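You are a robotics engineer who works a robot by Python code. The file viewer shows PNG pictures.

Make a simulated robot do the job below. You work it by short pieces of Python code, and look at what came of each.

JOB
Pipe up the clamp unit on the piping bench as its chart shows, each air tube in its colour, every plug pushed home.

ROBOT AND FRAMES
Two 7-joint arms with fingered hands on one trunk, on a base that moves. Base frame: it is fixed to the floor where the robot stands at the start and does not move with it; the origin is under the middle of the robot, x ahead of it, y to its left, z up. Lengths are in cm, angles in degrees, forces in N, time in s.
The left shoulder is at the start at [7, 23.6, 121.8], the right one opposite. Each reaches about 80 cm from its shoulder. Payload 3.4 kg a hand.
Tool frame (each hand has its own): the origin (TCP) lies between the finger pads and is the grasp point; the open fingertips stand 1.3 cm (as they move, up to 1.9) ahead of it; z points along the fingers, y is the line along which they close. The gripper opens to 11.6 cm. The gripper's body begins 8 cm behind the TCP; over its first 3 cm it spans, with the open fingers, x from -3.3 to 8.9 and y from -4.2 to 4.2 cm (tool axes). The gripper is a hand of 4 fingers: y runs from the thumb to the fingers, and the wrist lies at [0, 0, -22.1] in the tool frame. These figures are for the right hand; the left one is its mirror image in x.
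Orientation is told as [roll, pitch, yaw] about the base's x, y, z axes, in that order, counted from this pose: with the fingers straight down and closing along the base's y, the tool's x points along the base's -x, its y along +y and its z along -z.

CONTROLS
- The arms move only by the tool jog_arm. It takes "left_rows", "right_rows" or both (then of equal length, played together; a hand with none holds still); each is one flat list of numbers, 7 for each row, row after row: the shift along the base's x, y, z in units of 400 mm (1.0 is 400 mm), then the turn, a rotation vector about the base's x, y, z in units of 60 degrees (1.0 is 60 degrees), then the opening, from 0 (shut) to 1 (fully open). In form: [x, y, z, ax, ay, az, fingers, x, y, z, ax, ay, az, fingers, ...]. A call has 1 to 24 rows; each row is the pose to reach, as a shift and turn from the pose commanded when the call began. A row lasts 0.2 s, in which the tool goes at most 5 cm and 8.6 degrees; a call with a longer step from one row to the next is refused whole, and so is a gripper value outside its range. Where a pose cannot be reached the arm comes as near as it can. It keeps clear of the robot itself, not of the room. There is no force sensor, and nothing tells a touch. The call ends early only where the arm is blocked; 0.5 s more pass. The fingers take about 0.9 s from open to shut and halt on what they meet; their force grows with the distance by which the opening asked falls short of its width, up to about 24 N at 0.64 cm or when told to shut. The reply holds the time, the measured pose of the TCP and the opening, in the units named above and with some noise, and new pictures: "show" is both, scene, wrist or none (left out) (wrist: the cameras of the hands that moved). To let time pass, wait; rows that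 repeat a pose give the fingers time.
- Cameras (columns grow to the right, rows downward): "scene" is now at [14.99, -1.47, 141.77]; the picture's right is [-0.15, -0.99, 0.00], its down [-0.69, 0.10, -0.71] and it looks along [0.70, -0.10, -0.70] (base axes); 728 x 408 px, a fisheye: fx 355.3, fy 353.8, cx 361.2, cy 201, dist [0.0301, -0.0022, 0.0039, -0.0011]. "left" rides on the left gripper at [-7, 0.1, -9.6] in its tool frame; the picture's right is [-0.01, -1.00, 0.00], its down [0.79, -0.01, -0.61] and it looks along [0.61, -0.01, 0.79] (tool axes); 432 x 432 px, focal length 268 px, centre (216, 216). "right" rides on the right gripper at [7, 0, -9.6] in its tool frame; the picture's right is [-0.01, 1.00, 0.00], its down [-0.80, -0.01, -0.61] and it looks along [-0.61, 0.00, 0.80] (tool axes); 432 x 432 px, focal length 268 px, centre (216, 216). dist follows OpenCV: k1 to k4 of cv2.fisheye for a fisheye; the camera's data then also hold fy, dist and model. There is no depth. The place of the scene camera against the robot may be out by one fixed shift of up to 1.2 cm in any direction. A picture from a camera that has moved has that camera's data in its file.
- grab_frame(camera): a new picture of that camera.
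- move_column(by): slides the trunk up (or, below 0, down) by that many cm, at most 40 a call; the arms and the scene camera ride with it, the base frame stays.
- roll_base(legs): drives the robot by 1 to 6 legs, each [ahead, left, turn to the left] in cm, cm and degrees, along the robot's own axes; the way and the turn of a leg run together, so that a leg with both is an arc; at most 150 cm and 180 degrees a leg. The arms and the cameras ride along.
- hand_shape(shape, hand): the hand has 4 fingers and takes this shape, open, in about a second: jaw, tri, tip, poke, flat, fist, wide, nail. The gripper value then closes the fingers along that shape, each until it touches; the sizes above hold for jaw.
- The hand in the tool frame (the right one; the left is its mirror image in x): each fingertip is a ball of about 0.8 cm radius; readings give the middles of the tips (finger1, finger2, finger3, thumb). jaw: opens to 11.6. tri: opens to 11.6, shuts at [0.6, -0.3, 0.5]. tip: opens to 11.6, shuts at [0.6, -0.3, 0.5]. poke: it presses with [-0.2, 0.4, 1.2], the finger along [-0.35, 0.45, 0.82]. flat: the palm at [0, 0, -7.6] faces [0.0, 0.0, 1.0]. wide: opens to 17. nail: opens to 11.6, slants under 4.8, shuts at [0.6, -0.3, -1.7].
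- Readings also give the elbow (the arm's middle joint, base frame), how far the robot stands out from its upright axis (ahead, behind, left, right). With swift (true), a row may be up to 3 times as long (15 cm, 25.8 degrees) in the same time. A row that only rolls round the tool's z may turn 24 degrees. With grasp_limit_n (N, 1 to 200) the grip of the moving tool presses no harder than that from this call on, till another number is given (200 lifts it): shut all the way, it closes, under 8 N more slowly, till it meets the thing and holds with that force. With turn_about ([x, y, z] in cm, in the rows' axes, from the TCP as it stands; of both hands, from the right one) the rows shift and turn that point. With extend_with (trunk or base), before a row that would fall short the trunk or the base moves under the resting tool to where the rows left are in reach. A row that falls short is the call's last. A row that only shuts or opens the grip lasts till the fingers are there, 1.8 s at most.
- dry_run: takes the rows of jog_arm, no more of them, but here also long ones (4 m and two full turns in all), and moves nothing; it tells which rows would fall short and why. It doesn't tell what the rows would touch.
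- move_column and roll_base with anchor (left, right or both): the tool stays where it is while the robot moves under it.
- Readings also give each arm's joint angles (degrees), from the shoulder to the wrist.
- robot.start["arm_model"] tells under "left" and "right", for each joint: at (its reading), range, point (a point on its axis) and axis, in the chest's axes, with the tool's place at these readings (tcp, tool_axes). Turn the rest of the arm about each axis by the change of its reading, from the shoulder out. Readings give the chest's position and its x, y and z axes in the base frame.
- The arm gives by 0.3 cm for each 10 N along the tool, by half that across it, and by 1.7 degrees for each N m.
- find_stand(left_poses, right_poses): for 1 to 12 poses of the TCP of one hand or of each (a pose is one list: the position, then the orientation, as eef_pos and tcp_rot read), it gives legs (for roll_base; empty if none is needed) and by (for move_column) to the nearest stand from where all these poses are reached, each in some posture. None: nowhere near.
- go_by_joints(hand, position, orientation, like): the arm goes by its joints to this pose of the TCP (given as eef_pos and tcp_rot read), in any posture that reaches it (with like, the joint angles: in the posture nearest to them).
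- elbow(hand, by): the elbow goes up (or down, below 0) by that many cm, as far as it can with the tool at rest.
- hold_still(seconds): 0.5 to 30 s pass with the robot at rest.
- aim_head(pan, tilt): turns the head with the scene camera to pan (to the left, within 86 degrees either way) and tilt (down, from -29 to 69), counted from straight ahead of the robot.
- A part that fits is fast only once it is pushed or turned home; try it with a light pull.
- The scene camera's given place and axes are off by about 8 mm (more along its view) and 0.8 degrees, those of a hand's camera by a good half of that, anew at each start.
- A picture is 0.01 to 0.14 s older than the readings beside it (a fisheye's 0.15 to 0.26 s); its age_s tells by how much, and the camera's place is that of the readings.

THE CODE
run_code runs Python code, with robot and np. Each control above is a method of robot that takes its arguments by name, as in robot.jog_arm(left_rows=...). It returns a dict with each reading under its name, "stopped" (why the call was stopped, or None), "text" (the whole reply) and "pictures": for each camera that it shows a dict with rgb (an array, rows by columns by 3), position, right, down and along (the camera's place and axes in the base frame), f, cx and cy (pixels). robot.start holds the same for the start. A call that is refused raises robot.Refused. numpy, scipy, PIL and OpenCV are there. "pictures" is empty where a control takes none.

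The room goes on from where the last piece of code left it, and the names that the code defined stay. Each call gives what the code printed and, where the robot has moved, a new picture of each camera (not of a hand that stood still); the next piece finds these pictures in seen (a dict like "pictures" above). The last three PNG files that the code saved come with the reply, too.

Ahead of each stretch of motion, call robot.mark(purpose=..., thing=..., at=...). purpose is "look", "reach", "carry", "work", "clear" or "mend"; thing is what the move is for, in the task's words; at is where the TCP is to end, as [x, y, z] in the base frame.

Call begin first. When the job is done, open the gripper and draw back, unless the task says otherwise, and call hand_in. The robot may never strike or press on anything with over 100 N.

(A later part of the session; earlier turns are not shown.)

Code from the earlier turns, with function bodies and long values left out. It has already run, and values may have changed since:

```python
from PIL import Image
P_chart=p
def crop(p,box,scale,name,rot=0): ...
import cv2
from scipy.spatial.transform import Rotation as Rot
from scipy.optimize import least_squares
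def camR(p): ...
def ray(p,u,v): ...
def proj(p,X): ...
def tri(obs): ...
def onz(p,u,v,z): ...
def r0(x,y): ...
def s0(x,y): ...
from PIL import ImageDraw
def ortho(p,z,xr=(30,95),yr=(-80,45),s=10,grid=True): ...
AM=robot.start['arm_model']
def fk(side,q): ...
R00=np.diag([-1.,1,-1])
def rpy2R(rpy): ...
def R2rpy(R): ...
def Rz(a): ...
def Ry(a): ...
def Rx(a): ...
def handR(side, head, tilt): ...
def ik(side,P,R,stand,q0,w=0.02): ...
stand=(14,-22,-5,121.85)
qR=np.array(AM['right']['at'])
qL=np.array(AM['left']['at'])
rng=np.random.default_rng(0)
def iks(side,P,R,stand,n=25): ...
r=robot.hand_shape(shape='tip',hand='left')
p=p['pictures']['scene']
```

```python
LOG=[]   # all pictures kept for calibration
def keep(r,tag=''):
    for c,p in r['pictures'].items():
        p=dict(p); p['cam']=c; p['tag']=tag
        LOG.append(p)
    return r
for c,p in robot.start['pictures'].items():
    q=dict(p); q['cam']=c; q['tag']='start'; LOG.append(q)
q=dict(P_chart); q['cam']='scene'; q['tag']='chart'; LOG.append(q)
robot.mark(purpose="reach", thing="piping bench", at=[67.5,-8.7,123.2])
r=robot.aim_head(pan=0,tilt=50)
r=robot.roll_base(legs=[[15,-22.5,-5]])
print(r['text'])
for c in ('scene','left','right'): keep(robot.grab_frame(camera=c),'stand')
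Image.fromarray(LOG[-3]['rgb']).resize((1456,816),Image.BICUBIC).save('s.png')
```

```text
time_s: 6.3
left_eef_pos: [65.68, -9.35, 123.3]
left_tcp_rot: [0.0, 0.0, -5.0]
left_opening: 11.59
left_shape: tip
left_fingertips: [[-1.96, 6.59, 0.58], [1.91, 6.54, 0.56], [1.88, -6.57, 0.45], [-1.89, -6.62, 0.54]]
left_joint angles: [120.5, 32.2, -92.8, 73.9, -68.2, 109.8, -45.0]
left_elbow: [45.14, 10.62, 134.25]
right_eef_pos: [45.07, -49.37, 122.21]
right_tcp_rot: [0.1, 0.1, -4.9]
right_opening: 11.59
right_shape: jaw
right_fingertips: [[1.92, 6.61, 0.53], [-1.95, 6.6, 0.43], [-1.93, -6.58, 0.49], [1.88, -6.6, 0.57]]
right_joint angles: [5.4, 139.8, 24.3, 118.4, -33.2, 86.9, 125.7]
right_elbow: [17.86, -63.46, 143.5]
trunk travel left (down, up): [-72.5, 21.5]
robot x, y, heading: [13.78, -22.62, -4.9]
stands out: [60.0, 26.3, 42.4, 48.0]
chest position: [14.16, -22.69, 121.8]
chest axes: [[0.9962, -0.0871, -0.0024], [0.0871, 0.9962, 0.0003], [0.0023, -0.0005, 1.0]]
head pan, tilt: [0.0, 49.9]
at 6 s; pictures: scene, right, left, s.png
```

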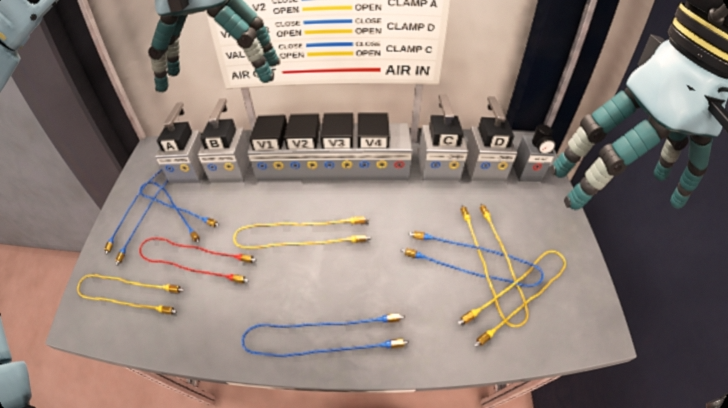

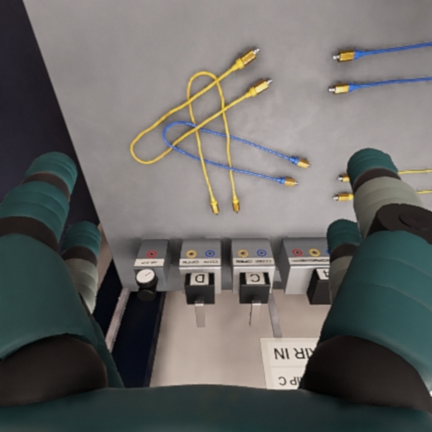

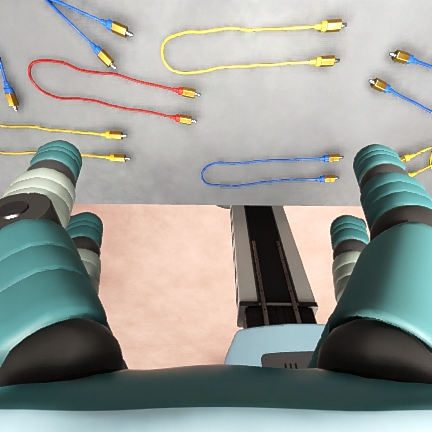

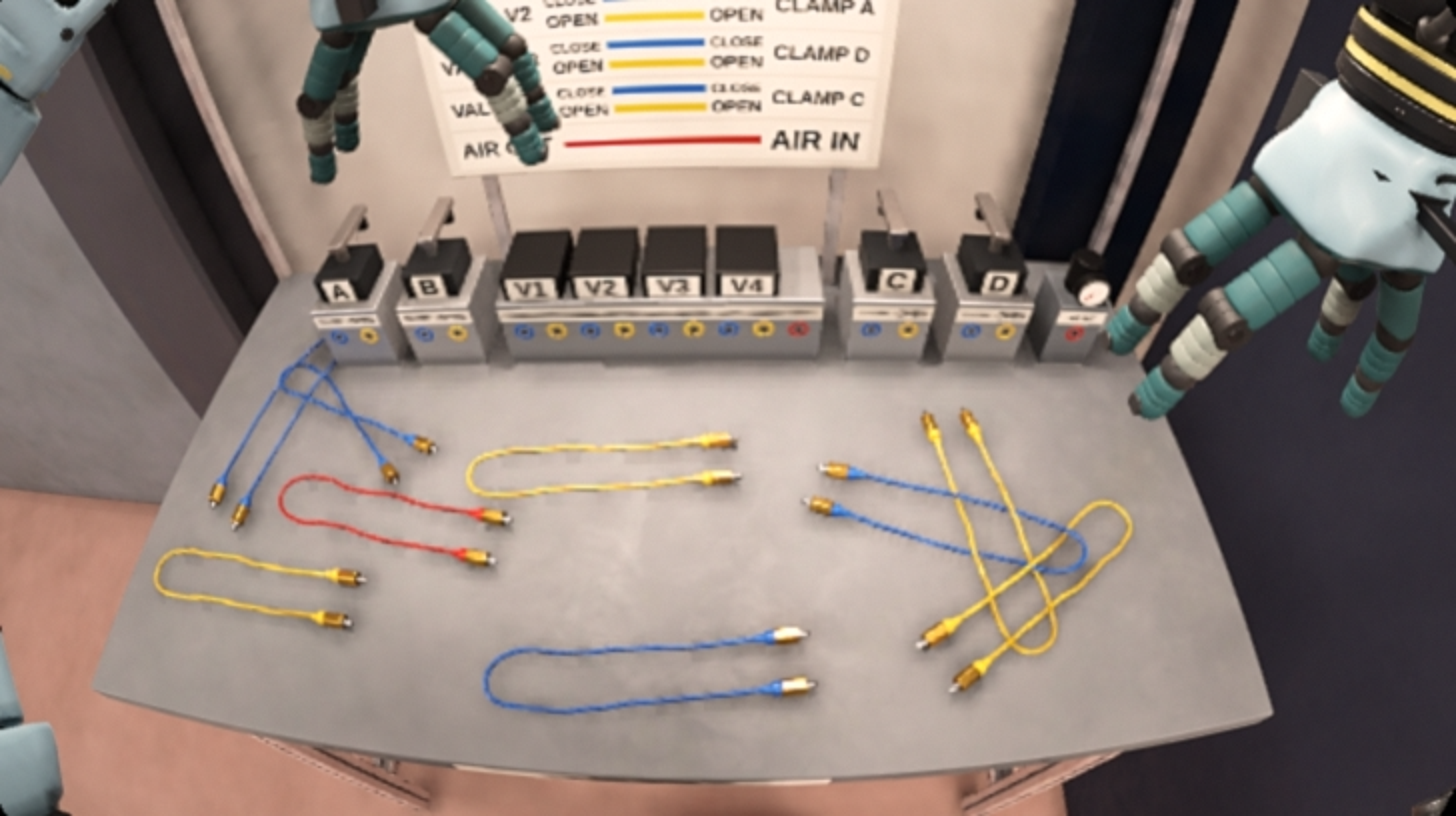

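```python
from scipy.spatial.transform import Slerp
ST={}; cmd={}
def upd(r,reset=()):
    ST.update({k:v for k,v in r.items() if k not in('pictures','text')})
    for s in ('left','right'):
        if s in reset or s not in cmd:
            cmd[s]=dict(P=np.array(r[s+'_eef_pos'],float),R=rpy2R(r[s+'_tcp_rot']),g=cmd.get(s,{}).get('g',1.0))
upd(r,('left','right'))
def meas(s): return np.array(ST[s+'_eef_pos'],float), rpy2R(ST[s+'_tcp_rot'])
def path(s,wps,vmax=4.0,wmax=7.5,ease=True,minrows=1,blend=True):
    """wps: list of (P,R,g); returns absolute row poses along one flowing path"""
    Ps=[cmd[s]['P']]; Rs=[cmd[s]['R']]; gs=[cmd[s]['g']]
    for P,R,g in wps:
        Ps.append(Ps[-1] if P is None else np.array(P,float)); Rs.append(Rs[-1] if R is None else R); gs.append(gs[-1] if g is None else g)
    L=[max(np.linalg.norm(Ps[i+1]-Ps[i])/vmax,np.degrees(Rot.from_matrix(Rs[i+1]@Rs[i].T).magnitude())/wmax,1e-3) for i in range(len(wps))]
    T=np.r_[0,np.cumsum(L)]; tot=T[-1]
    if ease and tot>2.0:
        n=int(np.ceil(tot+1.0)); w=np.ones(n); w[0]=0.55; w[-1]=0.45
        while tot/w.sum()>1.0: n+=1; w=np.ones(n); w[0]=0.55; w[-1]=0.45
    else:
        n=max(int(np.ceil(tot)),minrows); w=np.ones(n)
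    ts=np.cumsum(w)/w.sum()*tot
    sl=Slerp(T,Rot.from_matrix(np.array(Rs))); Ps=np.array(Ps)
    return [(np.array([np.interp(t,T,Ps[:,k]) for k in range(3)]),sl(min(t,tot)).as_matrix(),float(np.interp(t,T,gs))) for t in ts]
def rows_of(s,poses):
    P0,R0=cmd[s]['P'],cmd[s]['R']; out=[]; prev=np.zeros(3)
    for P,R,g in poses:
        rv=Rot.from_matrix(R@R0.T).as_rotvec()
        out+=list((P-P0)/40)+list(np.degrees(rv)/60)+[float(np.clip(g,0,1))]
    return [float(x) for x in out]
def report(s):
    P,R=meas(s); d=P-cmd[s]['P']; e=np.degrees(Rot.from_matrix(R@cmd[s]['R'].T).as_rotvec())
    print(f"{s} t={ST['time_s']} P={P} dP={d} dR={e} open={ST[s+'_opening']} q={ST[s+'_joint angles']}")
def play(left=None,right=None,quiet=False,**kw):
    d={s:p for s,p in (('left',left),('right',right)) if p}
    n=max(len(p) for p in d.values())
    for s in d: d[s]=list(d[s])+[d[s][-1]]*(n-len(d[s]))
    for i in range(0,n,24):
        a={s+'_rows':rows_of(s,d[s][i:i+24]) for s in d}
        r=robot.jog_arm(**a,**kw)
        for s in d:
            P,R,g=d[s][min(i+23,n-1)]; cmd[s]=dict(P=P,R=R,g=g)
        upd(r)
        if r['stopped']:
            print('STOPPED',r['stopped']); print(r['text']); break
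    if not quiet:
        for s in d: report(s)
    return r
def dry(s,poses):
    return robot.dry_run(**{s+'_rows':rows_of(s,poses[:24])})['text']
def grab(cam,n=3,tag='',log=True):
    ps=[robot.grab_frame(camera=cam)['pictures'][cam] for _ in range(n)]
    p=dict(ps[-1]); p['rgb']=np.clip(np.mean([q['rgb'].astype(float) for q in ps],0)+0.5,0,255).astype(np.uint8)
    p['position']=np.mean([q['position'] for q in ps],0)
    M=np.mean([camR(q) for q in ps],0); u,_,vt=np.linalg.svd(M); M=u@vt
    p['right'],p['down'],p['along']=M.T
    p['cam']=cam; p['tag']=tag
    if cam!='scene': p['tcp']=meas(cam); p['tips']=np.array(ST[cam+'_fingertips'])
    if log: p['id']=len(LOG); LOG.append(p)
    return p
for i,p in enumerate(LOG): p['id']=i
pl=path('left',[((68.5,-21,103),handR('left',-92,0),0.27)])
print(len(pl),dry('left',pl))
robot.mark(purpose="reach", thing="yellow air tube plug", at=[68.5,-21,103])
r=play(left=pl)
print(r['left_fingertips'])
pL=grab('left',tag='hoverY1'); pS=grab('scene',tag='hoverY1')
crop(pL,(0,0,432,432),2.5,'l.png'); crop(pS,(200,0,460,260),4,'s.png')
```

```text
14 every row is in reach
left fingertips at the last pose, as now bent (base frame): [[61.8, -18.8, 102.5], [61.6, -22.6, 102.5], [74.8, -23.1, 102.5], [75.0, -19.3, 102.5]]
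left t=9.9 P=[ 68.41 -21.23 103.18] dP=[-0.09 -0.23  0.18] dR=[-0.1  0.1  0.2] open=3.02 q=[106.9, 15.6, -109.4, 71.6, -69.7, 81.5, 55.0]
[[-1.83, 2.33, 0.55], [1.89, 2.39, 0.41], [1.86, -2.29, 0.49], [-1.92, -2.37, 0.46]]
at 10 s; pictures: scene, left, l.png, s.png
```

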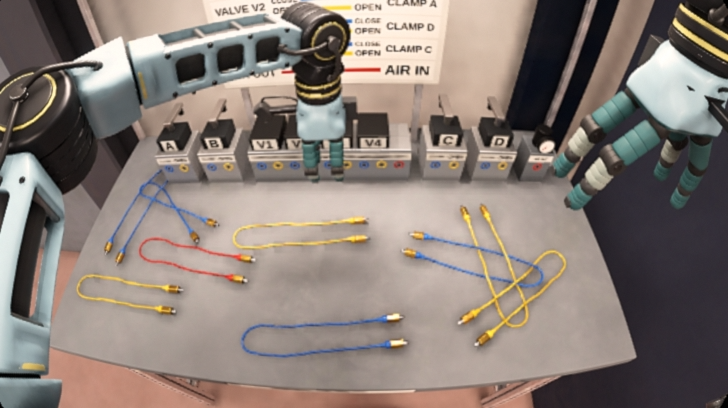

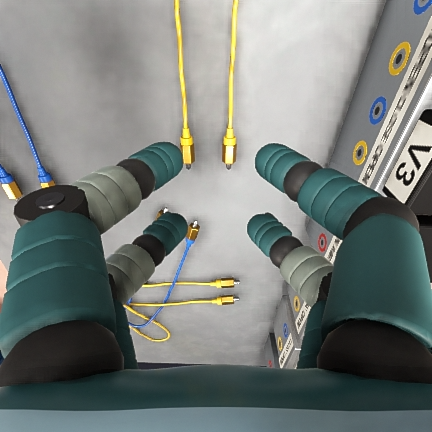

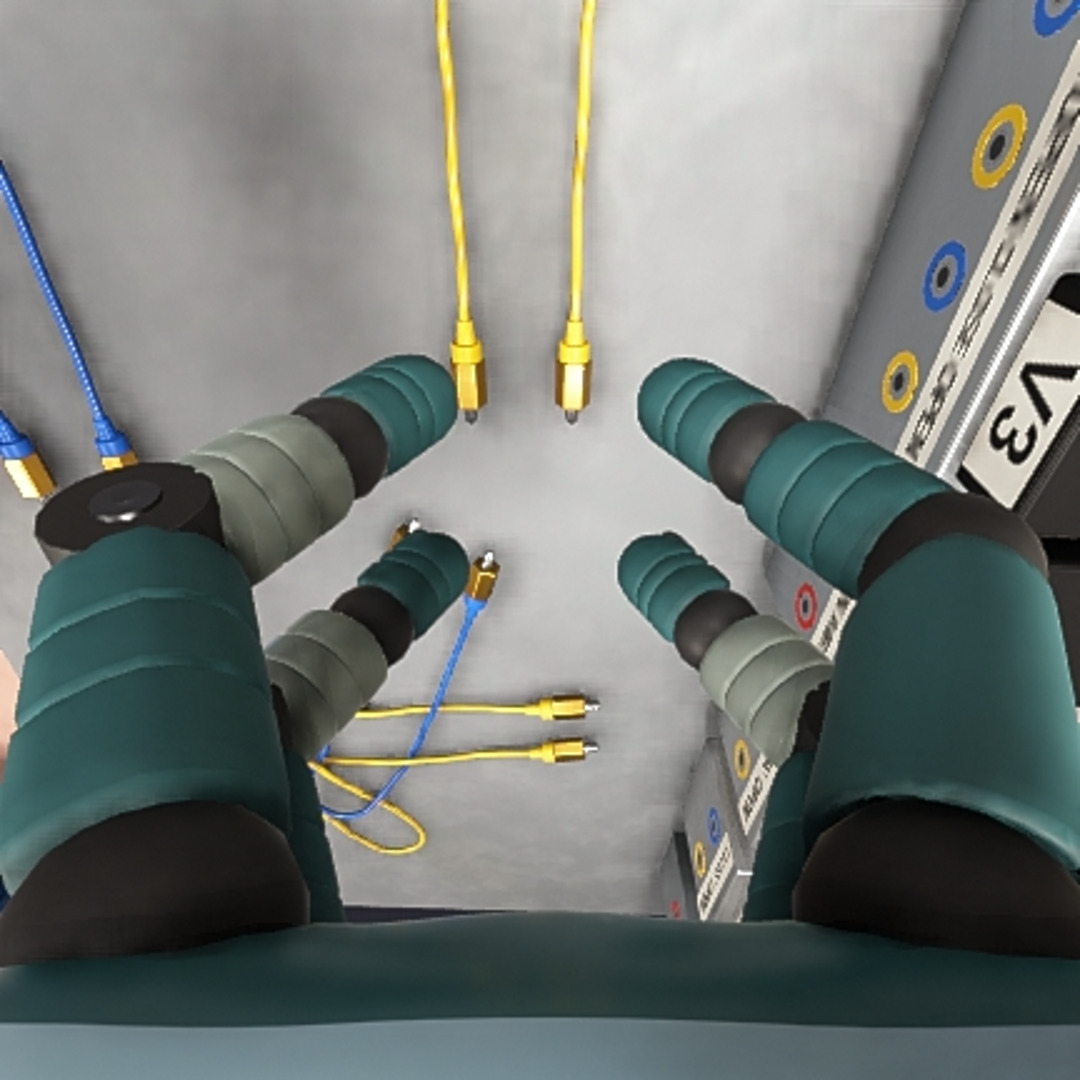

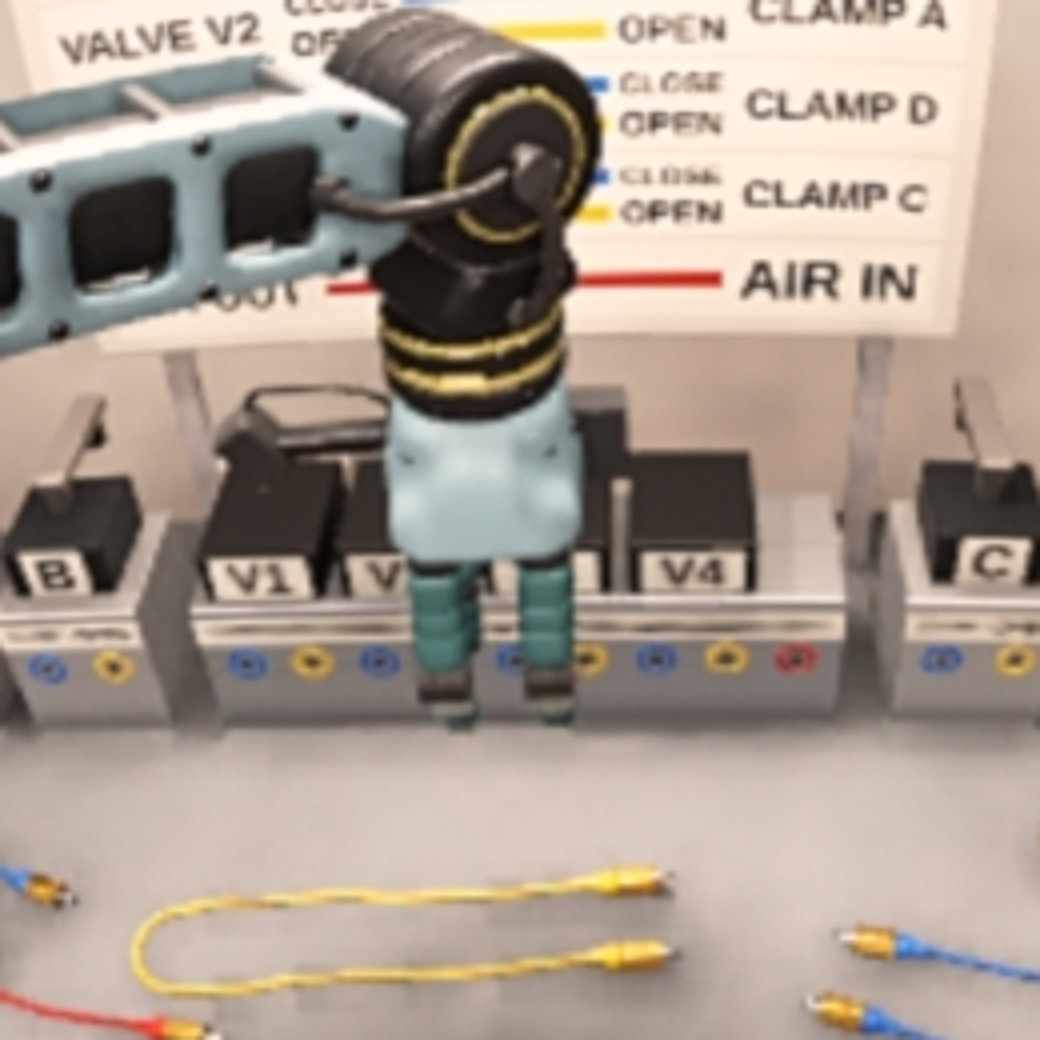

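```python
import time
names=['Ac','Ao','Bc','Bo','V1c','V1o','V2c','V2o','V3c','V3o','V4c','V4o','IN','Cc','Co','Dc','Do','OUT']
def pcol(n): return 'r' if n in('IN','OUT') else 'b' if n[-1]=='c' else 'y'
def chroma(rgb,c):
    f=rgb.astype(float); R_,G_,B_=f[...,0],f[...,1],f[...,2]
    if c=='b': return B_-0.5*(R_+G_)*0.0-R_
    if c=='y': return 0.5*(R_+G_)-B_
    if c=='r': return R_-0.5*(G_+B_)
for p in LOG: print(p['id'],p['cam'],p['tag'],p['position'])
for i,nm in [(4,'a.png'),(6,'b.png')]:
    p=LOG[i]
    if p['cam']=='scene': crop(p,(140,100,580,200),3.5,nm)
    else: crop(p,(110,170,350,330),6,nm)
crop(LOG[5],(0,0,432,216),3.5,'c.png')
```

```text
0 scene start [ 14.99  -1.47 141.77]
1 right start [ 26.56 -23.77 131.81]
2 left start [ 57.45  17.76 132.88]
3 scene chart [ 16.58  -1.62 145.96]
4 scene stand [ 28.25 -23.9  140.85]
5 left stand [ 72.69  -9.86 132.89]
6 right stand [ 38.08 -48.78 131.72]
7 left hoverY1 [ 68.72 -14.17 112.58]
8 scene hoverY1 [ 28.25 -23.95 140.87]
at 10 s; pictures: a.png, b.png, c.png
```

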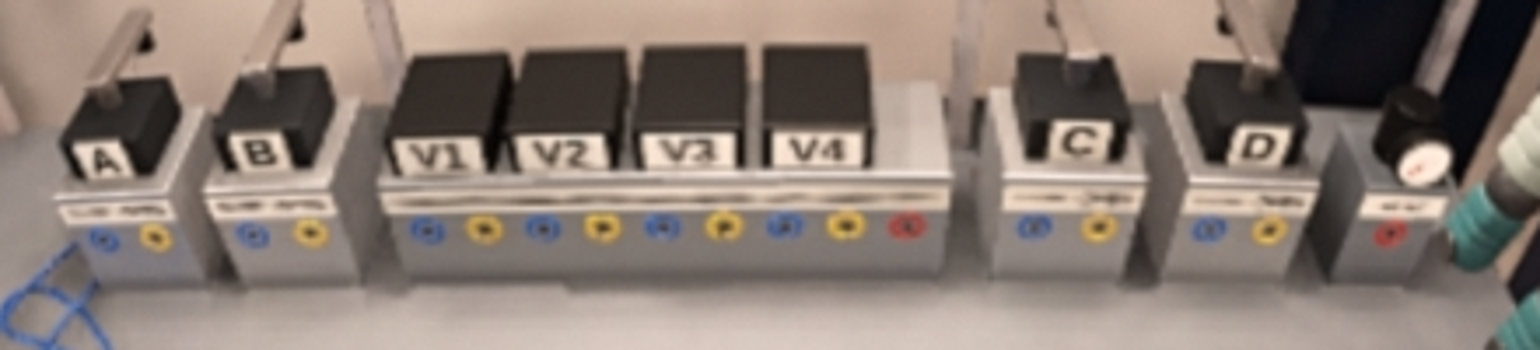

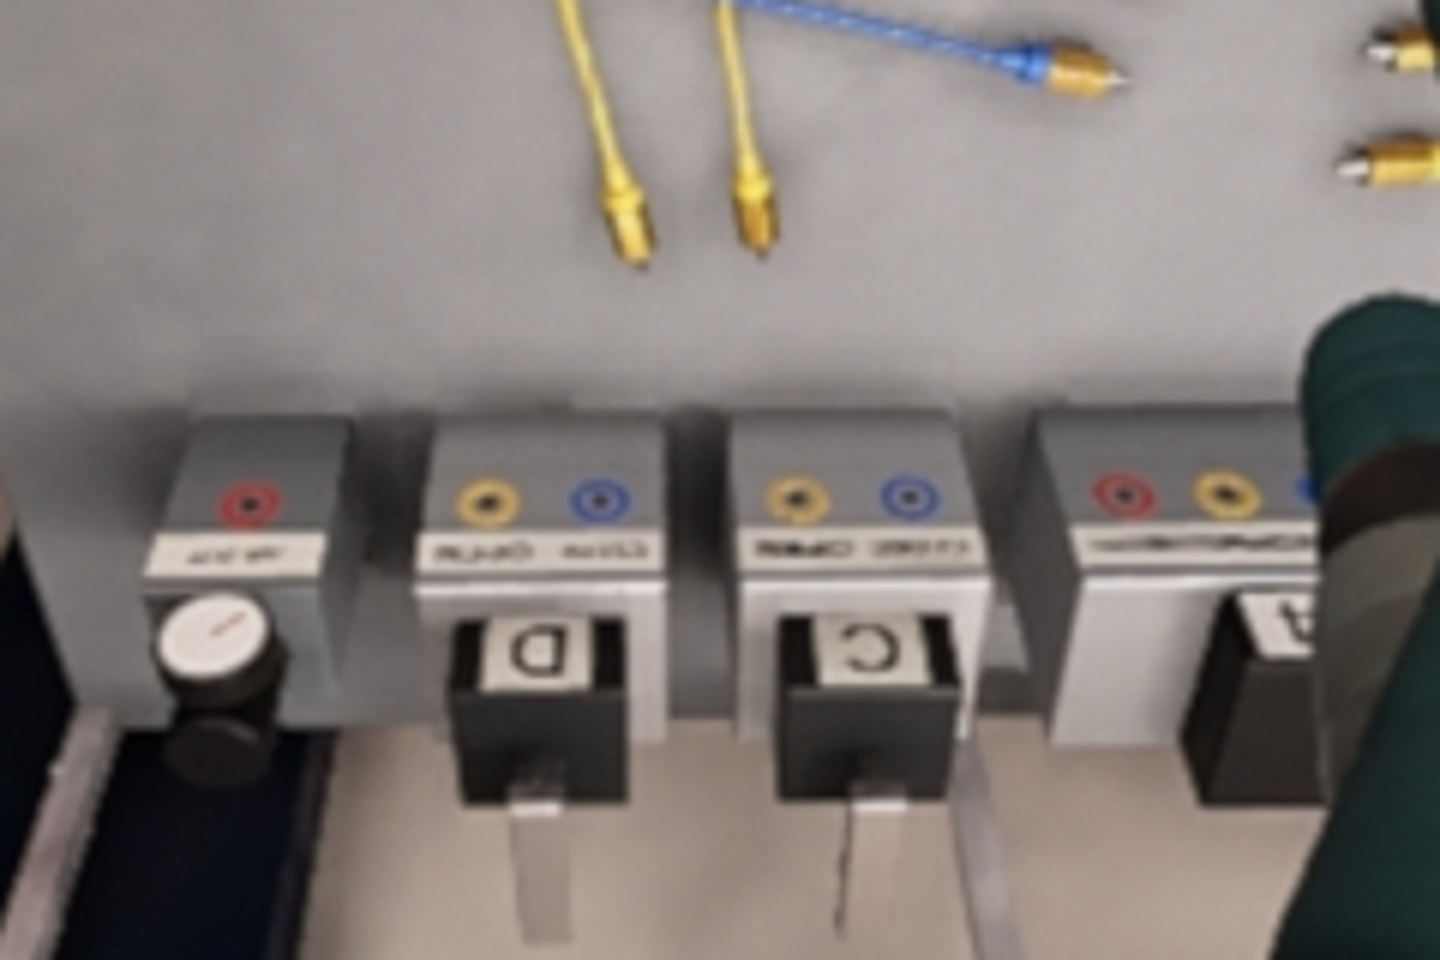

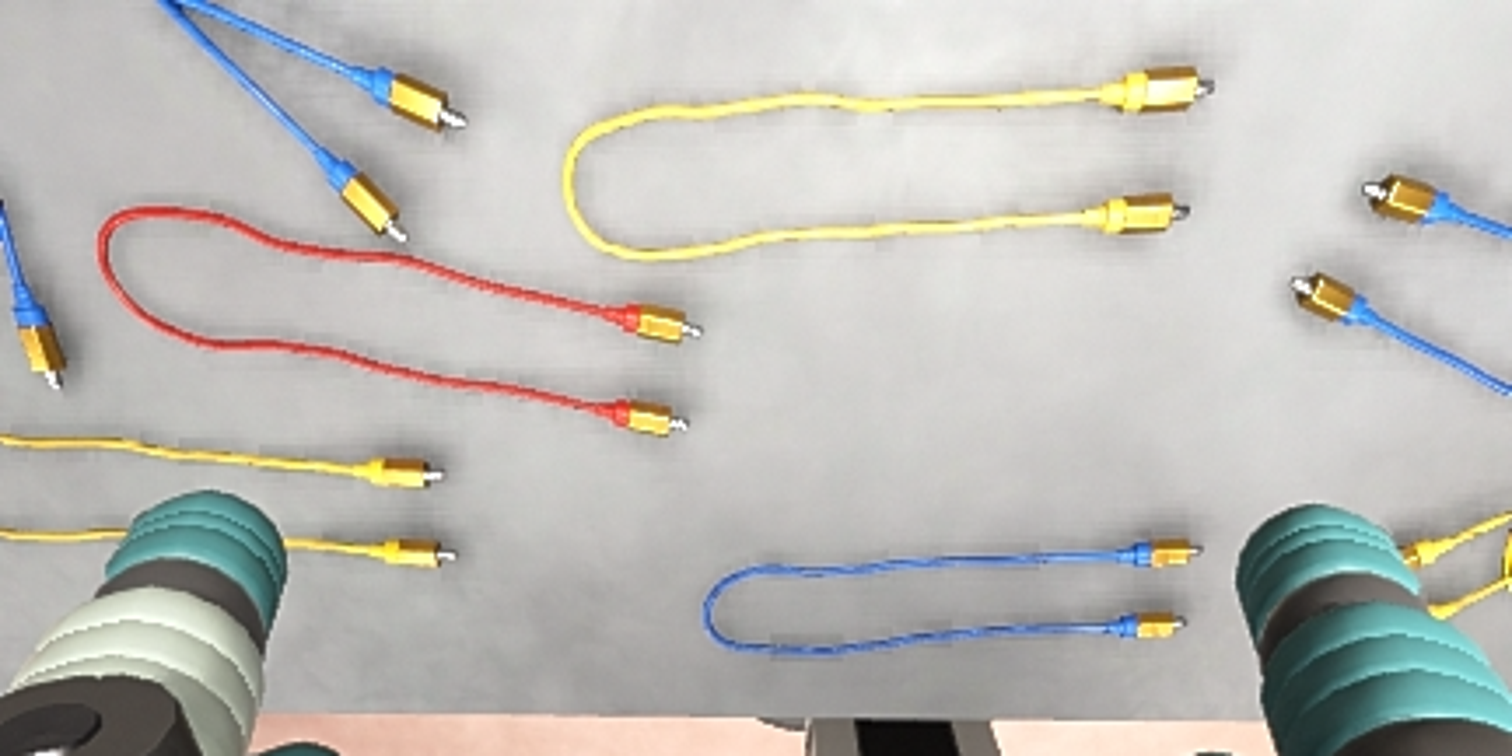

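```python
def ringc(p,uv,c,rad):
    """centre of a coloured ring near uv"""
    u,v=uv
    for it in range(4):
        x0,y0=int(round(u-rad-2)),int(round(v-rad-2)); n=int(2*rad+5)
        if x0<0 or y0<0 or x0+n>p['rgb'].shape[1] or y0+n>p['rgb'].shape[0]: return None
        ch=chroma(p['rgb'][y0:y0+n,x0:x0+n],c)
        s=6; ch=cv2.resize(ch,None,fx=s,fy=s,interpolation=cv2.INTER_CUBIC)
        yy,xx=np.mgrid[:ch.shape[0],:ch.shape[1]]; xx=(xx+0.5)/s-0.5+x0; yy=(yy+0.5)/s-0.5+y0
        ins=np.hypot(xx-u,yy-v)<rad+1
        bg=np.percentile(ch[ins],15); hi=np.percentile(ch[ins],96)
        if hi-bg<15: return None
        m=((ch>bg+0.45*(hi-bg))&ins).astype(np.uint8)
        nl,lab,stt,cen=cv2.connectedComponentsWithStats(m)
        k=1+np.argmax(stt[1:,4]); pts=np.argwhere(lab==k)[:,::-1].astype(np.float32)
        h=cv2.convexHull(pts); M=cv2.moments(h)
        u=(M['m10']/M['m00']+0.5)/s-0.5+x0; v=(M['m01']/M['m00']+0.5)/s-0.5+y0
    return np.array([u,v])
OBS=[]  # (pic id, name, u, v, sigma)
man4=dict(zip(names,[(103,240),(156,237),(253,236),(311,233),(427,231),(484,230),(543,229),(602,228),(662,227),(724,226),(785,226),(846,226),(908,226),(1035,227),(1099,228),(1208,230),(1269,231),(1390,234)]))
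for n,(x,y) in man4.items():
    c=ringc(LOG[4],(140+x/3.5-0.5,100+y/3.5-0.5),pcol(n),6); OBS.append((4,n,*c,0.3))
for n,(x,y) in dict(OUT=(250,504),Do=(488,502),Dc=(600,500),Co=(798,498),Cc=(909,497),IN=(1123,495),V4o=(1225,494)).items():
    c=ringc(LOG[6],(110+x/6-0.5,170+y/6-0.5),pcol(n),6); OBS.append((6,n,*c,0.25))
for n,(x,y) in dict(Bo=(341,400),V1c=(431,405),V1o=(474,407),V2c=(518,409),V2o=(561,411),V3c=(605,413),V3o=(650,414),V4c=(693,416),V4o=(738,418),IN=(782,420),Cc=(877,425),Co=(928,427)).items():
    c=ringc(LOG[1],r0(x,y)[1:],pcol(n),5.5); OBS.append((1,n,*c,0.25))
for n,(x,y) in dict(Ac=(507,326),Ao=(538,323),Bc=(595,321),Bo=(628,318),V1c=(691,316),V1o=(721,314),V2c=(751,313),V2o=(780,311),V3c=(810,311),V3o=(839,310),V4c=(868,309),V4o=(896,308),IN=(924,308),Cc=(979,308),Co=(1009,306)).items():
    c=ringc(LOG[0],s0(x,y)[1:],pcol(n),5); OBS.append((0,n,*c,0.35))
for n,(x,y) in dict(Ac=(22,1086),Ao=(87,1085),Bc=(200,1087),Bo=(265,1085),V1c=(390,1085),V1o=(451,1083),V2c=(511,1081),V2o=(570,1078),V3c=(629,1075),V3o=(686,1072),V4c=(744,1068),V4o=(799,1063),IN=(854,1060),Cc=(967,1048),Co=(1021,1043),Dc=(1118,1033)).items():
    c=ringc(LOG[3],(250+x/4-0.5,40+y/4-0.5),pcol(n),5); OBS.append((3,n,*c,0.35))
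for n,(x,y),rad in [('V2o',(998,146),19),('V3c',(944,276),16),('V3o',(900,381),14),('IN',(806,606),10),('Co',(742,759),8),('Dc',(714,827),7),('Do',(700,858),7)]:
    c=ringc(LOG[7],(x/2.5-0.5,y/2.5-0.5),pcol(n),rad); print(n,c,(x/2.5-0.5,y/2.5-0.5))
    OBS.append((7,n,*c,0.4 if rad>9 else 0.7))
# plugs (brass middles)
PL0=dict(B1a=(48.7,-31),B1b=(44.4,-31),B2a=(71,3),B2b=(67.5,6),B3a=(65.7,27.2),B3b=(63,23),B4a=(64.5,-37.5),B4b=(60.7,-35.5),Ra=(61.8,-5.3),Rb=(57.7,-4.3))
vis={0:list(PL0),4:list(PL0),1:['B1a','B1b','B4a','B4b','Ra','Rb'],2:['Rb'],5:['B1a','B1b','B2a','B2b','B3b','B4a','B4b','Ra','Rb'],6:['B1a','B1b','B4a','B4b'],7:['B4a']}
for i,l in vis.items():
    for n in l:
        p=LOG[i]; X=np.r_[PL0[n],86.3]; uv=proj(p,X); rad=1.55*p['f']/np.linalg.norm(X-p['position'])*(1.0 if p['cam']=='scene' else 1.25)
        c=ringc(p,uv,'y',rad)
        if c is not None: OBS.append((i,n,*c,0.5)); print(i,n,uv,c-uv)
```

```text
V2o [399.18  58.03] (398.7, 57.9)
V3c [377.36 110.09] (377.1, 109.9)
V3o [359.69 152.37] (359.5, 151.9)
IN [321.89 242.35] (321.9, 241.9)
Co [296.34 303.28] (296.3, 303.1)
Dc [285.06 330.18] (285.1, 330.3)
Do [279.57 343.23] (279.5, 342.7)
0 B1a [485.87 268.06] [ 0.18 -0.16]
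0 B1b [493.64 286.25] [0.58 0.15]
0 B2a [303.99 206.08] [-0.14  0.66]
0 B2b [290.7  218.97] [-0.71 -0.31]
0 B3a [195.93 234.53] [ 0.01 -0.31]
0 B3b [212.17 242.48] [-0.18 -0.36]
0 B4a [486.18 207.45] [ 0.31 -0.04]
0 B4b [484.53 220.66] [ 0.08 -0.25]
0 Ra [346.07 233.47] [-1.54 -0.88]
0 Rb [343.5  249.71] [-2.05 -0.68]
4 B1a [394.07 317.65] [-0.53  1.67]
4 B1b [397.6  342.61] [0.48 0.03]
4 B2a [210.04 221.5 ] [1.13 0.4 ]
4 B2b [193.41 236.39] [ 0.63 -0.79]
4 B3a [106.09 247.1 ] [ 1.98 -0.75]
4 B3b [117.78 257.57] [ 1.47 -0.62]
4 B4a [416.83 235.09] [ 1.31 -0.38]
4 B4b [409.73 253.18] [ 0.2  -1.27]
4 Ra [243.9  258.89] [-0.64 -1.77]
4 Rb [236.43 278.8 ] [-1.24 -1.38]
1 B1a [178.22 162.91] [3.25 2.83]
1 B1b [175.93 140.5 ] [3.12 2.17]
1 B4a [155.57 228.54] [2.06 4.34]
1 B4b [162.37 214.77] [3.11 5.04]
1 Ra [303.64 217.99] [5.41 4.9 ]
1 Rb [312.31 202.14] [6.4  4.53]
5 B1a [337.51 159.87] [-3.38 -2.24]
5 B1b [333.19 179.77] [-3.2  -1.35]
5 B2a [128.23  34.08] [-9.81 -5.43]
5 B2b [115.22  63.47] [-10.28  -5.71]
5 B3b [ 23.01 103.15] [-12.18  -3.69]
5 B4a [401.88  61.3 ] [-1.01 -4.72]
5 B4b [380.91  89.36] [-2.16 -4.61]
5 Ra [193.48  97.15] [-8.34 -5.69]
5 Rb [190.74 122.75] [-8.84 -4.13]
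6 B1a [335.85  84.62] [5.1  3.67]
6 B1b [341.05  52.48] [5.03 3.01]
6 B4a [286.87 177.57] [2.75 4.4 ]
6 B4b [299.26 158.42] [3.65 5.09]
7 B4a [187.63 235.64] [ 4.4  -4.12]
at 10 s; pictures: none, as the robot has not moved
```

```python
def chroma(rgb,c):
    f=rgb.astype(float); R_,G_,B_=f[...,0],f[...,1],f[...,2]
    if c=='b': return B_-R_
    if c=='y': return 0.5*(R_+G_)-B_
    if c=='r': return R_-0.5*(G_+B_)
    if c=='brass': return 100*(G_-B_)/(G_+B_+30)
OBS=[o for o in OBS if o[1] in names]
for i,l in vis.items():
    for n in l:
        p=LOG[i]; X=np.r_[PL0[n],86.3]; uv=proj(p,X); rad=1.55*p['f']/np.linalg.norm(X-p['position'])*(1.0 if p['cam']=='scene' else 1.25)
        c=ringc(p,uv,'y',rad); c=ringc(p,c,'brass',rad)
        if c is not None: OBS.append((i,n,*c,0.6))
CAL={c:np.zeros(6) for c in('scene','left','right')}
EXTRA={'sh':np.zeros(3)}
def cor(p,cal=None,extra=None,pp=None,st0=None):
    cal=CAL[p['cam']] if cal is None else cal
    R=camR(p); u,_,vt=np.linalg.svd(R); R=u@vt
    pos=np.array(p['position'],float)+R@cal[:3]
    R=R@Rot.from_rotvec(np.radians(cal[3:6])).as_matrix()
    if p['cam']=='scene': pos=pos+(EXTRA['sh'] if extra is None else extra)
    if pp is not None:
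        pos=pos+pp[:3]; R=Rot.from_rotvec(np.radians(pp[3:])).as_matrix()@R
    if st0 is not None:
        Q=Rz(st0[2]); pos=Q@pos+[st0[0],st0[1],0]; R=Q@R
    q={k:v for k,v in p.items()}; q['position']=pos; q['right'],q['down'],q['along']=R.T
    return q
S_NOM=np.array([-34.8,-31.4,-24.6,-21.2,-13.6,-10.2,-6.8,-3.4,0,3.4,6.8,10.2,13.6,20.8,24.2,31,34.4,41])
FACE=dict(x=78.0,y=-21.0,h=-5.0,z=93.0,s=S_NOM.copy())
def portP(n,F=None):
    F=F or FACE; h=np.radians(F['h']); s=F['s'][names.index(n)]
    return np.array([F['x']+s*np.sin(h),F['y']-s*np.cos(h),F['z']])
FREE={n:np.array(v,float) for n,v in PL0.items()}   # points at plug-axis height
ZP=[86.3]
PP={}
def BA(verbose=True):
    pics=sorted({o[0] for o in OBS}); fn=sorted({o[1] for o in OBS if o[1] not in names})
    x0=np.r_[CAL['scene'],CAL['left'],CAL['right'],EXTRA['sh'],EXTRA.get('st0',np.zeros(3)),FACE['x'],FACE['h'],FACE['z'],FACE['s'],ZP[0],np.ravel([FREE[n] for n in fn]),np.ravel([PP.get(i,np.zeros(6)) for i in pics])]
    byp={i:[o for o in OBS if o[0]==i] for i in pics}
    def unpack(x):
        cal=dict(scene=x[0:6],left=x[6:12],right=x[12:18]); sh=x[18:21]; st=x[21:24]
        F=dict(x=x[24],y=FACE['y'],h=x[25],z=x[26],s=x[27:45]); zp=x[45]
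        fr=dict(zip(fn,x[46:46+2*len(fn)].reshape(-1,2))); pp=dict(zip(pics,x[46+2*len(fn):].reshape(-1,6)))
        return cal,sh,st,F,zp,fr,pp
    def res(x,detail=False):
        cal,sh,st,F,zp,fr,pp=unpack(x); out=[]; det=[]
        PT={n:portP(n,F) for n in names}; PT.update({n:np.r_[v,zp] for n,v in fr.items()})
        for i in pics:
            p=LOG[i]; q=cor(p,cal[p['cam']],sh,pp[i],st if i<4 else None)
            o=byp[i]; e=proj(q,np.array([PT[a[1]] for a in o]))-np.array([a[2:4] for a in o])
            out.append((e/np.array([a[4] for a in o])[:,None]).ravel()); det.append((i,o,e))
            out.append(pp[i]/np.array([.04]*3+[.06]*3))
        if detail: return det
        out+=[cal['scene']/np.array([.5,.5,.8,.6,.6,.6]),cal['left']/np.array([.3,.3,.45,.35,.35,.35]),cal['right']/np.array([.3,.3,.45,.35,.35,.35]),sh/0.6,st/np.array([.1,.1,.1])]
        d=np.diff(F['s']); sp=d[[0,2,4,5,6,7,8,9,10,11,13,15]]; out.append((sp-sp.mean())/0.01)
        for fn_ in EXTRA.get('priors',[]): out.append(np.atleast_1d(fn_(cal,F,zp)))
        return np.concatenate(out)
    s=least_squares(res,x0,loss='soft_l1',f_scale=1.5,x_scale=1.0)
    cal,sh,st,F,zp,fr,pp=unpack(s.x)
    CAL.update(cal); EXTRA['sh']=sh; EXTRA['st0']=st; FACE.update(F); ZP[0]=zp; FREE.update(fr); PP.update(pp)
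    sd=np.sqrt(np.diag(np.linalg.pinv(s.jac.T@s.jac)))
    if verbose:
        for k,c in enumerate(('scene','left','right')): print(c,CAL[c],'+-',sd[6*k:6*k+6])
        print('sh',sh,'st0',st); print('face x,h,z',s.x[24:27],'+-',sd[24:27],'zp',round(zp,2),'+-',round(sd[45],2)); print('s',FACE['s'],'+-',sd[35].round(2))
        for i,o,e in res(s.x,True):
            if verbose==2 or i>=pics[-1]-12: print(i,LOG[i]['cam'],len(o),'rms',np.sqrt((e**2).mean()).round(2),'pp',pp[i],[(a[1],b.round(1)) for a,b in zip(o,e) if np.abs(b).max()>3*a[4]])
BA()
```

```text
Traceback (most recent call last):
  File "code12", line 12, in <module>
    c=ringc(p,uv,'y',rad); c=ringc(p,c,'brass',rad)
                             ~~~~~^^^^^^^^^^^^^^^^^
  File "code11", line 4, in ringc
    u,v=uv
    ^^^
TypeError: cannot unpack non-iterable NoneType object
at 10 s; pictures: none, as the robot has not moved
```

```python
OBS=[o for o in OBS if o[1] in names]
vis.pop(2,None)
for i,l in vis.items():
    for n in l:
        p=LOG[i]; X=np.r_[PL0[n],86.3]; uv=proj(p,X); rad=1.55*p['f']/np.linalg.norm(X-p['position'])*(1.0 if p['cam']=='scene' else 1.25)
        c=ringc(p,uv,'y',rad)
        if c is not None: c=ringc(p,c,'brass',rad)
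        if c is not None: OBS.append((i,n,*c,0.6))
CAL={c:np.zeros(6) for c in('scene','left','right')}
EXTRA={'sh':np.zeros(3)}
def cor(p,cal=None,extra=None,pp=None,st0=None):
    cal=CAL[p['cam']] if cal is None else cal
    R=camR(p); u,_,vt=np.linalg.svd(R); R=u@vt
    pos=np.array(p['position'],float)+R@cal[:3]
    R=R@Rot.from_rotvec(np.radians(cal[3:6])).as_matrix()
    if p['cam']=='scene': pos=pos+(EXTRA['sh'] if extra is None else extra)
    if pp is not None:
        pos=pos+pp[:3]; R=Rot.from_rotvec(np.radians(pp[3:])).as_matrix()@R
    if st0 is not None:
        Q=Rz(st0[2]); pos=Q@pos+[st0[0],st0[1],0]; R=Q@R
    q={k:v for k,v in p.items()}; q['position']=pos; q['right'],q['down'],q['along']=R.T
    return q
S_NOM=np.array([-34.8,-31.4,-24.6,-21.2,-13.6,-10.2,-6.8,-3.4,0,3.4,6.8,10.2,13.6,20.8,24.2,31,34.4,41])
FACE=dict(x=78.0,y=-21.0,h=-5.0,z=93.0,s=S_NOM.copy())
def portP(n,F=None):
    F=F or FACE; h=np.radians(F['h']); s=F['s'][names.index(n)]
    return np.array([F['x']+s*np.sin(h),F['y']-s*np.cos(h),F['z']])
FREE={n:np.array(v,float) for n,v in PL0.items()}   # points at plug-axis height
ZP=[86.3]
PP={}
def BA(verbose=True):
    pics=sorted({o[0] for o in OBS}); fn=sorted({o[1] for o in OBS if o[1] not in names})
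    x0=np.r_[CAL['scene'],CAL['left'],CAL['right'],EXTRA['sh'],EXTRA.get('st0',np.zeros(3)),FACE['x'],FACE['h'],FACE['z'],FACE['s'],ZP[0],np.ravel([FREE[n] for n in fn]),np.ravel([PP.get(i,np.zeros(6)) for i in pics])]
    byp={i:[o for o in OBS if o[0]==i] for i in pics}
    def unpack(x):
        cal=dict(scene=x[0:6],left=x[6:12],right=x[12:18]); sh=x[18:21]; st=x[21:24]
        F=dict(x=x[24],y=FACE['y'],h=x[25],z=x[26],s=x[27:45]); zp=x[45]
        fr=dict(zip(fn,x[46:46+2*len(fn)].reshape(-1,2))); pp=dict(zip(pics,x[46+2*len(fn):].reshape(-1,6)))
        return cal,sh,st,F,zp,fr,pp
    def res(x,detail=False):
        cal,sh,st,F,zp,fr,pp=unpack(x); out=[]; det=[]
        PT={n:portP(n,F) for n in names}; PT.update({n:np.r_[v,zp] for n,v in fr.items()})
        for i in pics:
            p=LOG[i]; q=cor(p,cal[p['cam']],sh,pp[i],st if i<4 else None)
            o=byp[i]; e=proj(q,np.array([PT[a[1]] for a in o]))-np.array([a[2:4] for a in o])
            out.append((e/np.array([a[4] for a in o])[:,None]).ravel()); det.append((i,o,e))
            out.append(pp[i]/np.array([.04]*3+[.06]*3))
        if detail: return det
        out+=[cal['scene']/np.array([.5,.5,.8,.6,.6,.6]),cal['left']/np.array([.3,.3,.45,.35,.35,.35]),cal['right']/np.array([.3,.3,.45,.35,.35,.35]),sh/0.6,st/np.array([.1,.1,.1])]
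        d=np.diff(F['s']); sp=d[[0,2,4,5,6,7,8,9,10,11,13,15]]; out.append((sp-sp.mean())/0.01)
        for fn_ in EXTRA.get('priors',[]): out.append(np.atleast_1d(fn_(cal,F,zp)))
        return np.concatenate(out)
    s=least_squares(res,x0,loss='soft_l1',f_scale=1.5,x_scale=1.0,max_nfev=40)
    cal,sh,st,F,zp,fr,pp=unpack(s.x)
    CAL.update(cal); EXTRA['sh']=sh; EXTRA['st0']=st; FACE.update(F); ZP[0]=zp; FREE.update(fr); PP.update(pp)
    sd=np.sqrt(np.diag(np.linalg.pinv(s.jac.T@s.jac)))
    if verbose:
        for k,c in enumerate(('scene','left','right')): print(c,CAL[c],'+-',sd[6*k:6*k+6])
        print('sh',sh,'st0',st); print('face x,h,z',s.x[24:27],'+-',sd[24:27],'zp',round(zp,2),'+-',round(sd[45],2)); print('s',FACE['s'],'+-',sd[35].round(2))
        for i,o,e in res(s.x,True):
            if verbose==2 or i>=pics[-1]-12: print(i,LOG[i]['cam'],len(o),'rms',np.sqrt((e**2).mean()).round(2),'pp',pp[i],[(a[1],b.round(1)) for a,b in zip(o,e) if np.abs(b).max()>3*a[4]])
t0=time.time(); BA(); print(time.time()-t0)
```

```text
scene [-0.04 -0.78 -1.3  -0.07 -0.59  0.02] +- [0.4  0.38 0.29 0.23 0.15 0.12]
left [-0.19  0.16 -0.11 -0.2   0.14  0.07] +- [0.17 0.2  0.24 0.18 0.21 0.17]
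right [-0.22  0.    0.05  0.28  0.33  0.09] +- [0.2  0.23 0.26 0.19 0.17 0.14]
sh [ 0.29  0.18 -0.53] st0 [-0.01  0.02 -0.04]
face x,h,z [81.22 -4.87 90.87] +- [0.13 0.17 0.32] zp 86.57 +- 0.31
s [-36.9  -33.29 -25.88 -22.27 -14.57 -10.97  -7.37  -3.77  -0.17   3.43   7.03  10.63  14.23  22.01  25.63  32.95  36.56  45.33] +- 0.1
0 scene 25 rms 0.34 pp [ 0.    0.    0.    0.01 -0.03 -0.01] [('Bc', array([ 1.1, -0.5]))]
1 right 18 rms 0.29 pp [ 0.01 -0.   -0.01  0.    0.01 -0.  ] [('Cc', array([-1.1, -0. ]))]
3 scene 16 rms 0.38 pp [-0.01  0.   -0.   -0.02  0.04 -0.01] []
4 scene 28 rms 0.47 pp [ 0.01 -0.   -0.    0.01 -0.01  0.01] [('Bc', array([ 1. , -0.3])), ('Cc', array([ 0.9, -0.1])), ('Do', array([-1.1,  0. ]))]
5 left 9 rms 0.27 pp [-0.    0.   -0.   -0.    0.01 -0.01] []
6 right 11 rms 0.47 pp [-0.01 -0.    0.01  0.01 -0.    0.01] [('Do', array([ 1.4, -0. ])), ('Co', array([ 1.2, -0.1]))]
7 left 8 rms 0.32 pp [-0.   -0.    0.01  0.   -0.    0.01] []
2.7042551040649414
at 10 s; pictures: none, as the robot has not moved
```

```python
def zoom(p,box,s):
    im=Image.fromarray(p['rgb']).crop(box); im=im.resize((int(im.width*s),int(im.height*s)),Image.BICUBIC)
    d=ImageDraw.Draw(im)
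    def T(uv): uv=np.asarray(uv); return ((uv-np.array(box[:2]))+0.5)*s
    return im,d,T
def ball_outline(q,C,r,n=40):
    v=C-q['position']; D=np.linalg.norm(v); v=v/D
    a=np.cross(v,[0.3,0.2,1]); a/=np.linalg.norm(a); b=np.cross(v,a)
    t=np.linspace(0,2*np.pi,n)[:,None]
    return proj(q,C-v*r*r/D+r*np.sqrt(1-r*r/D/D)*(np.cos(t)*a+np.sin(t)*b))
def tcp_of(p):
    # tool pose that belongs to a hand picture (from the camera's given pose)
    Rc,tc=MOUNT[p['cam']]; R=camR(p)@Rc.T; return np.array(p['position'])-R@tc,R
MOUNT={}
for side,ids in (('left',[2,5,7]),('right',[1,6])):
    pass
# given mount, averaged from fresh grabs
for side in ('left','right'):
    Rs=[];ts=[]
    for k in range(8):
        r=robot.grab_frame(camera=side); p=r['pictures'][side]
        if k==0: print(r['text'], r['taken'])
        P,R=meas(side); Rs.append(R.T@camR(p)); ts.append(R.T@(p['position']-P))
    print(side,np.mean(Rs,0).round(4).tolist(),np.mean(ts,0),np.std(ts,0))
    u,_,vt=np.linalg.svd(np.mean(Rs,0)); MOUNT[side]=(u@vt,np.mean(ts,0))
p=LOG[7]; q=cor(p); P,R=p['tcp']
im,d,T=zoom(p,(110,120,330,270),6)
for tp in p['tips']:
    d.line([tuple(x) for x in T(ball_outline(q,P+R@tp,0.8))],fill=(255,0,0))
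im.save('a.png')
p=LOG[5]; q=cor(p); P,R=tcp_of(p)
im,d,T=zoom(p,(0,120,432,270),3.5)
for tp in robot.start['left_fingertips']:
    d.line([tuple(x) for x in T(ball_outline(q,P+R@np.array(tp),0.8))],fill=(255,0,0))
im.save('b.png')
```

```text
taken 
left [[-0.0103, 0.7944, 0.6074], [-0.9999, -0.0074, -0.0074], [-0.0015, -0.6074, 0.7943]] [-7.05 -0.07 -9.41] [0. 0. 0.]
taken 
right [[-0.0065, -0.795, -0.6067], [1.0, -0.0045, -0.0049], [0.0012, -0.6067, 0.7949]] [ 7.04  0.01 -9.51] [0. 0. 0.]
at 10 s; pictures: a.png, b.png
```

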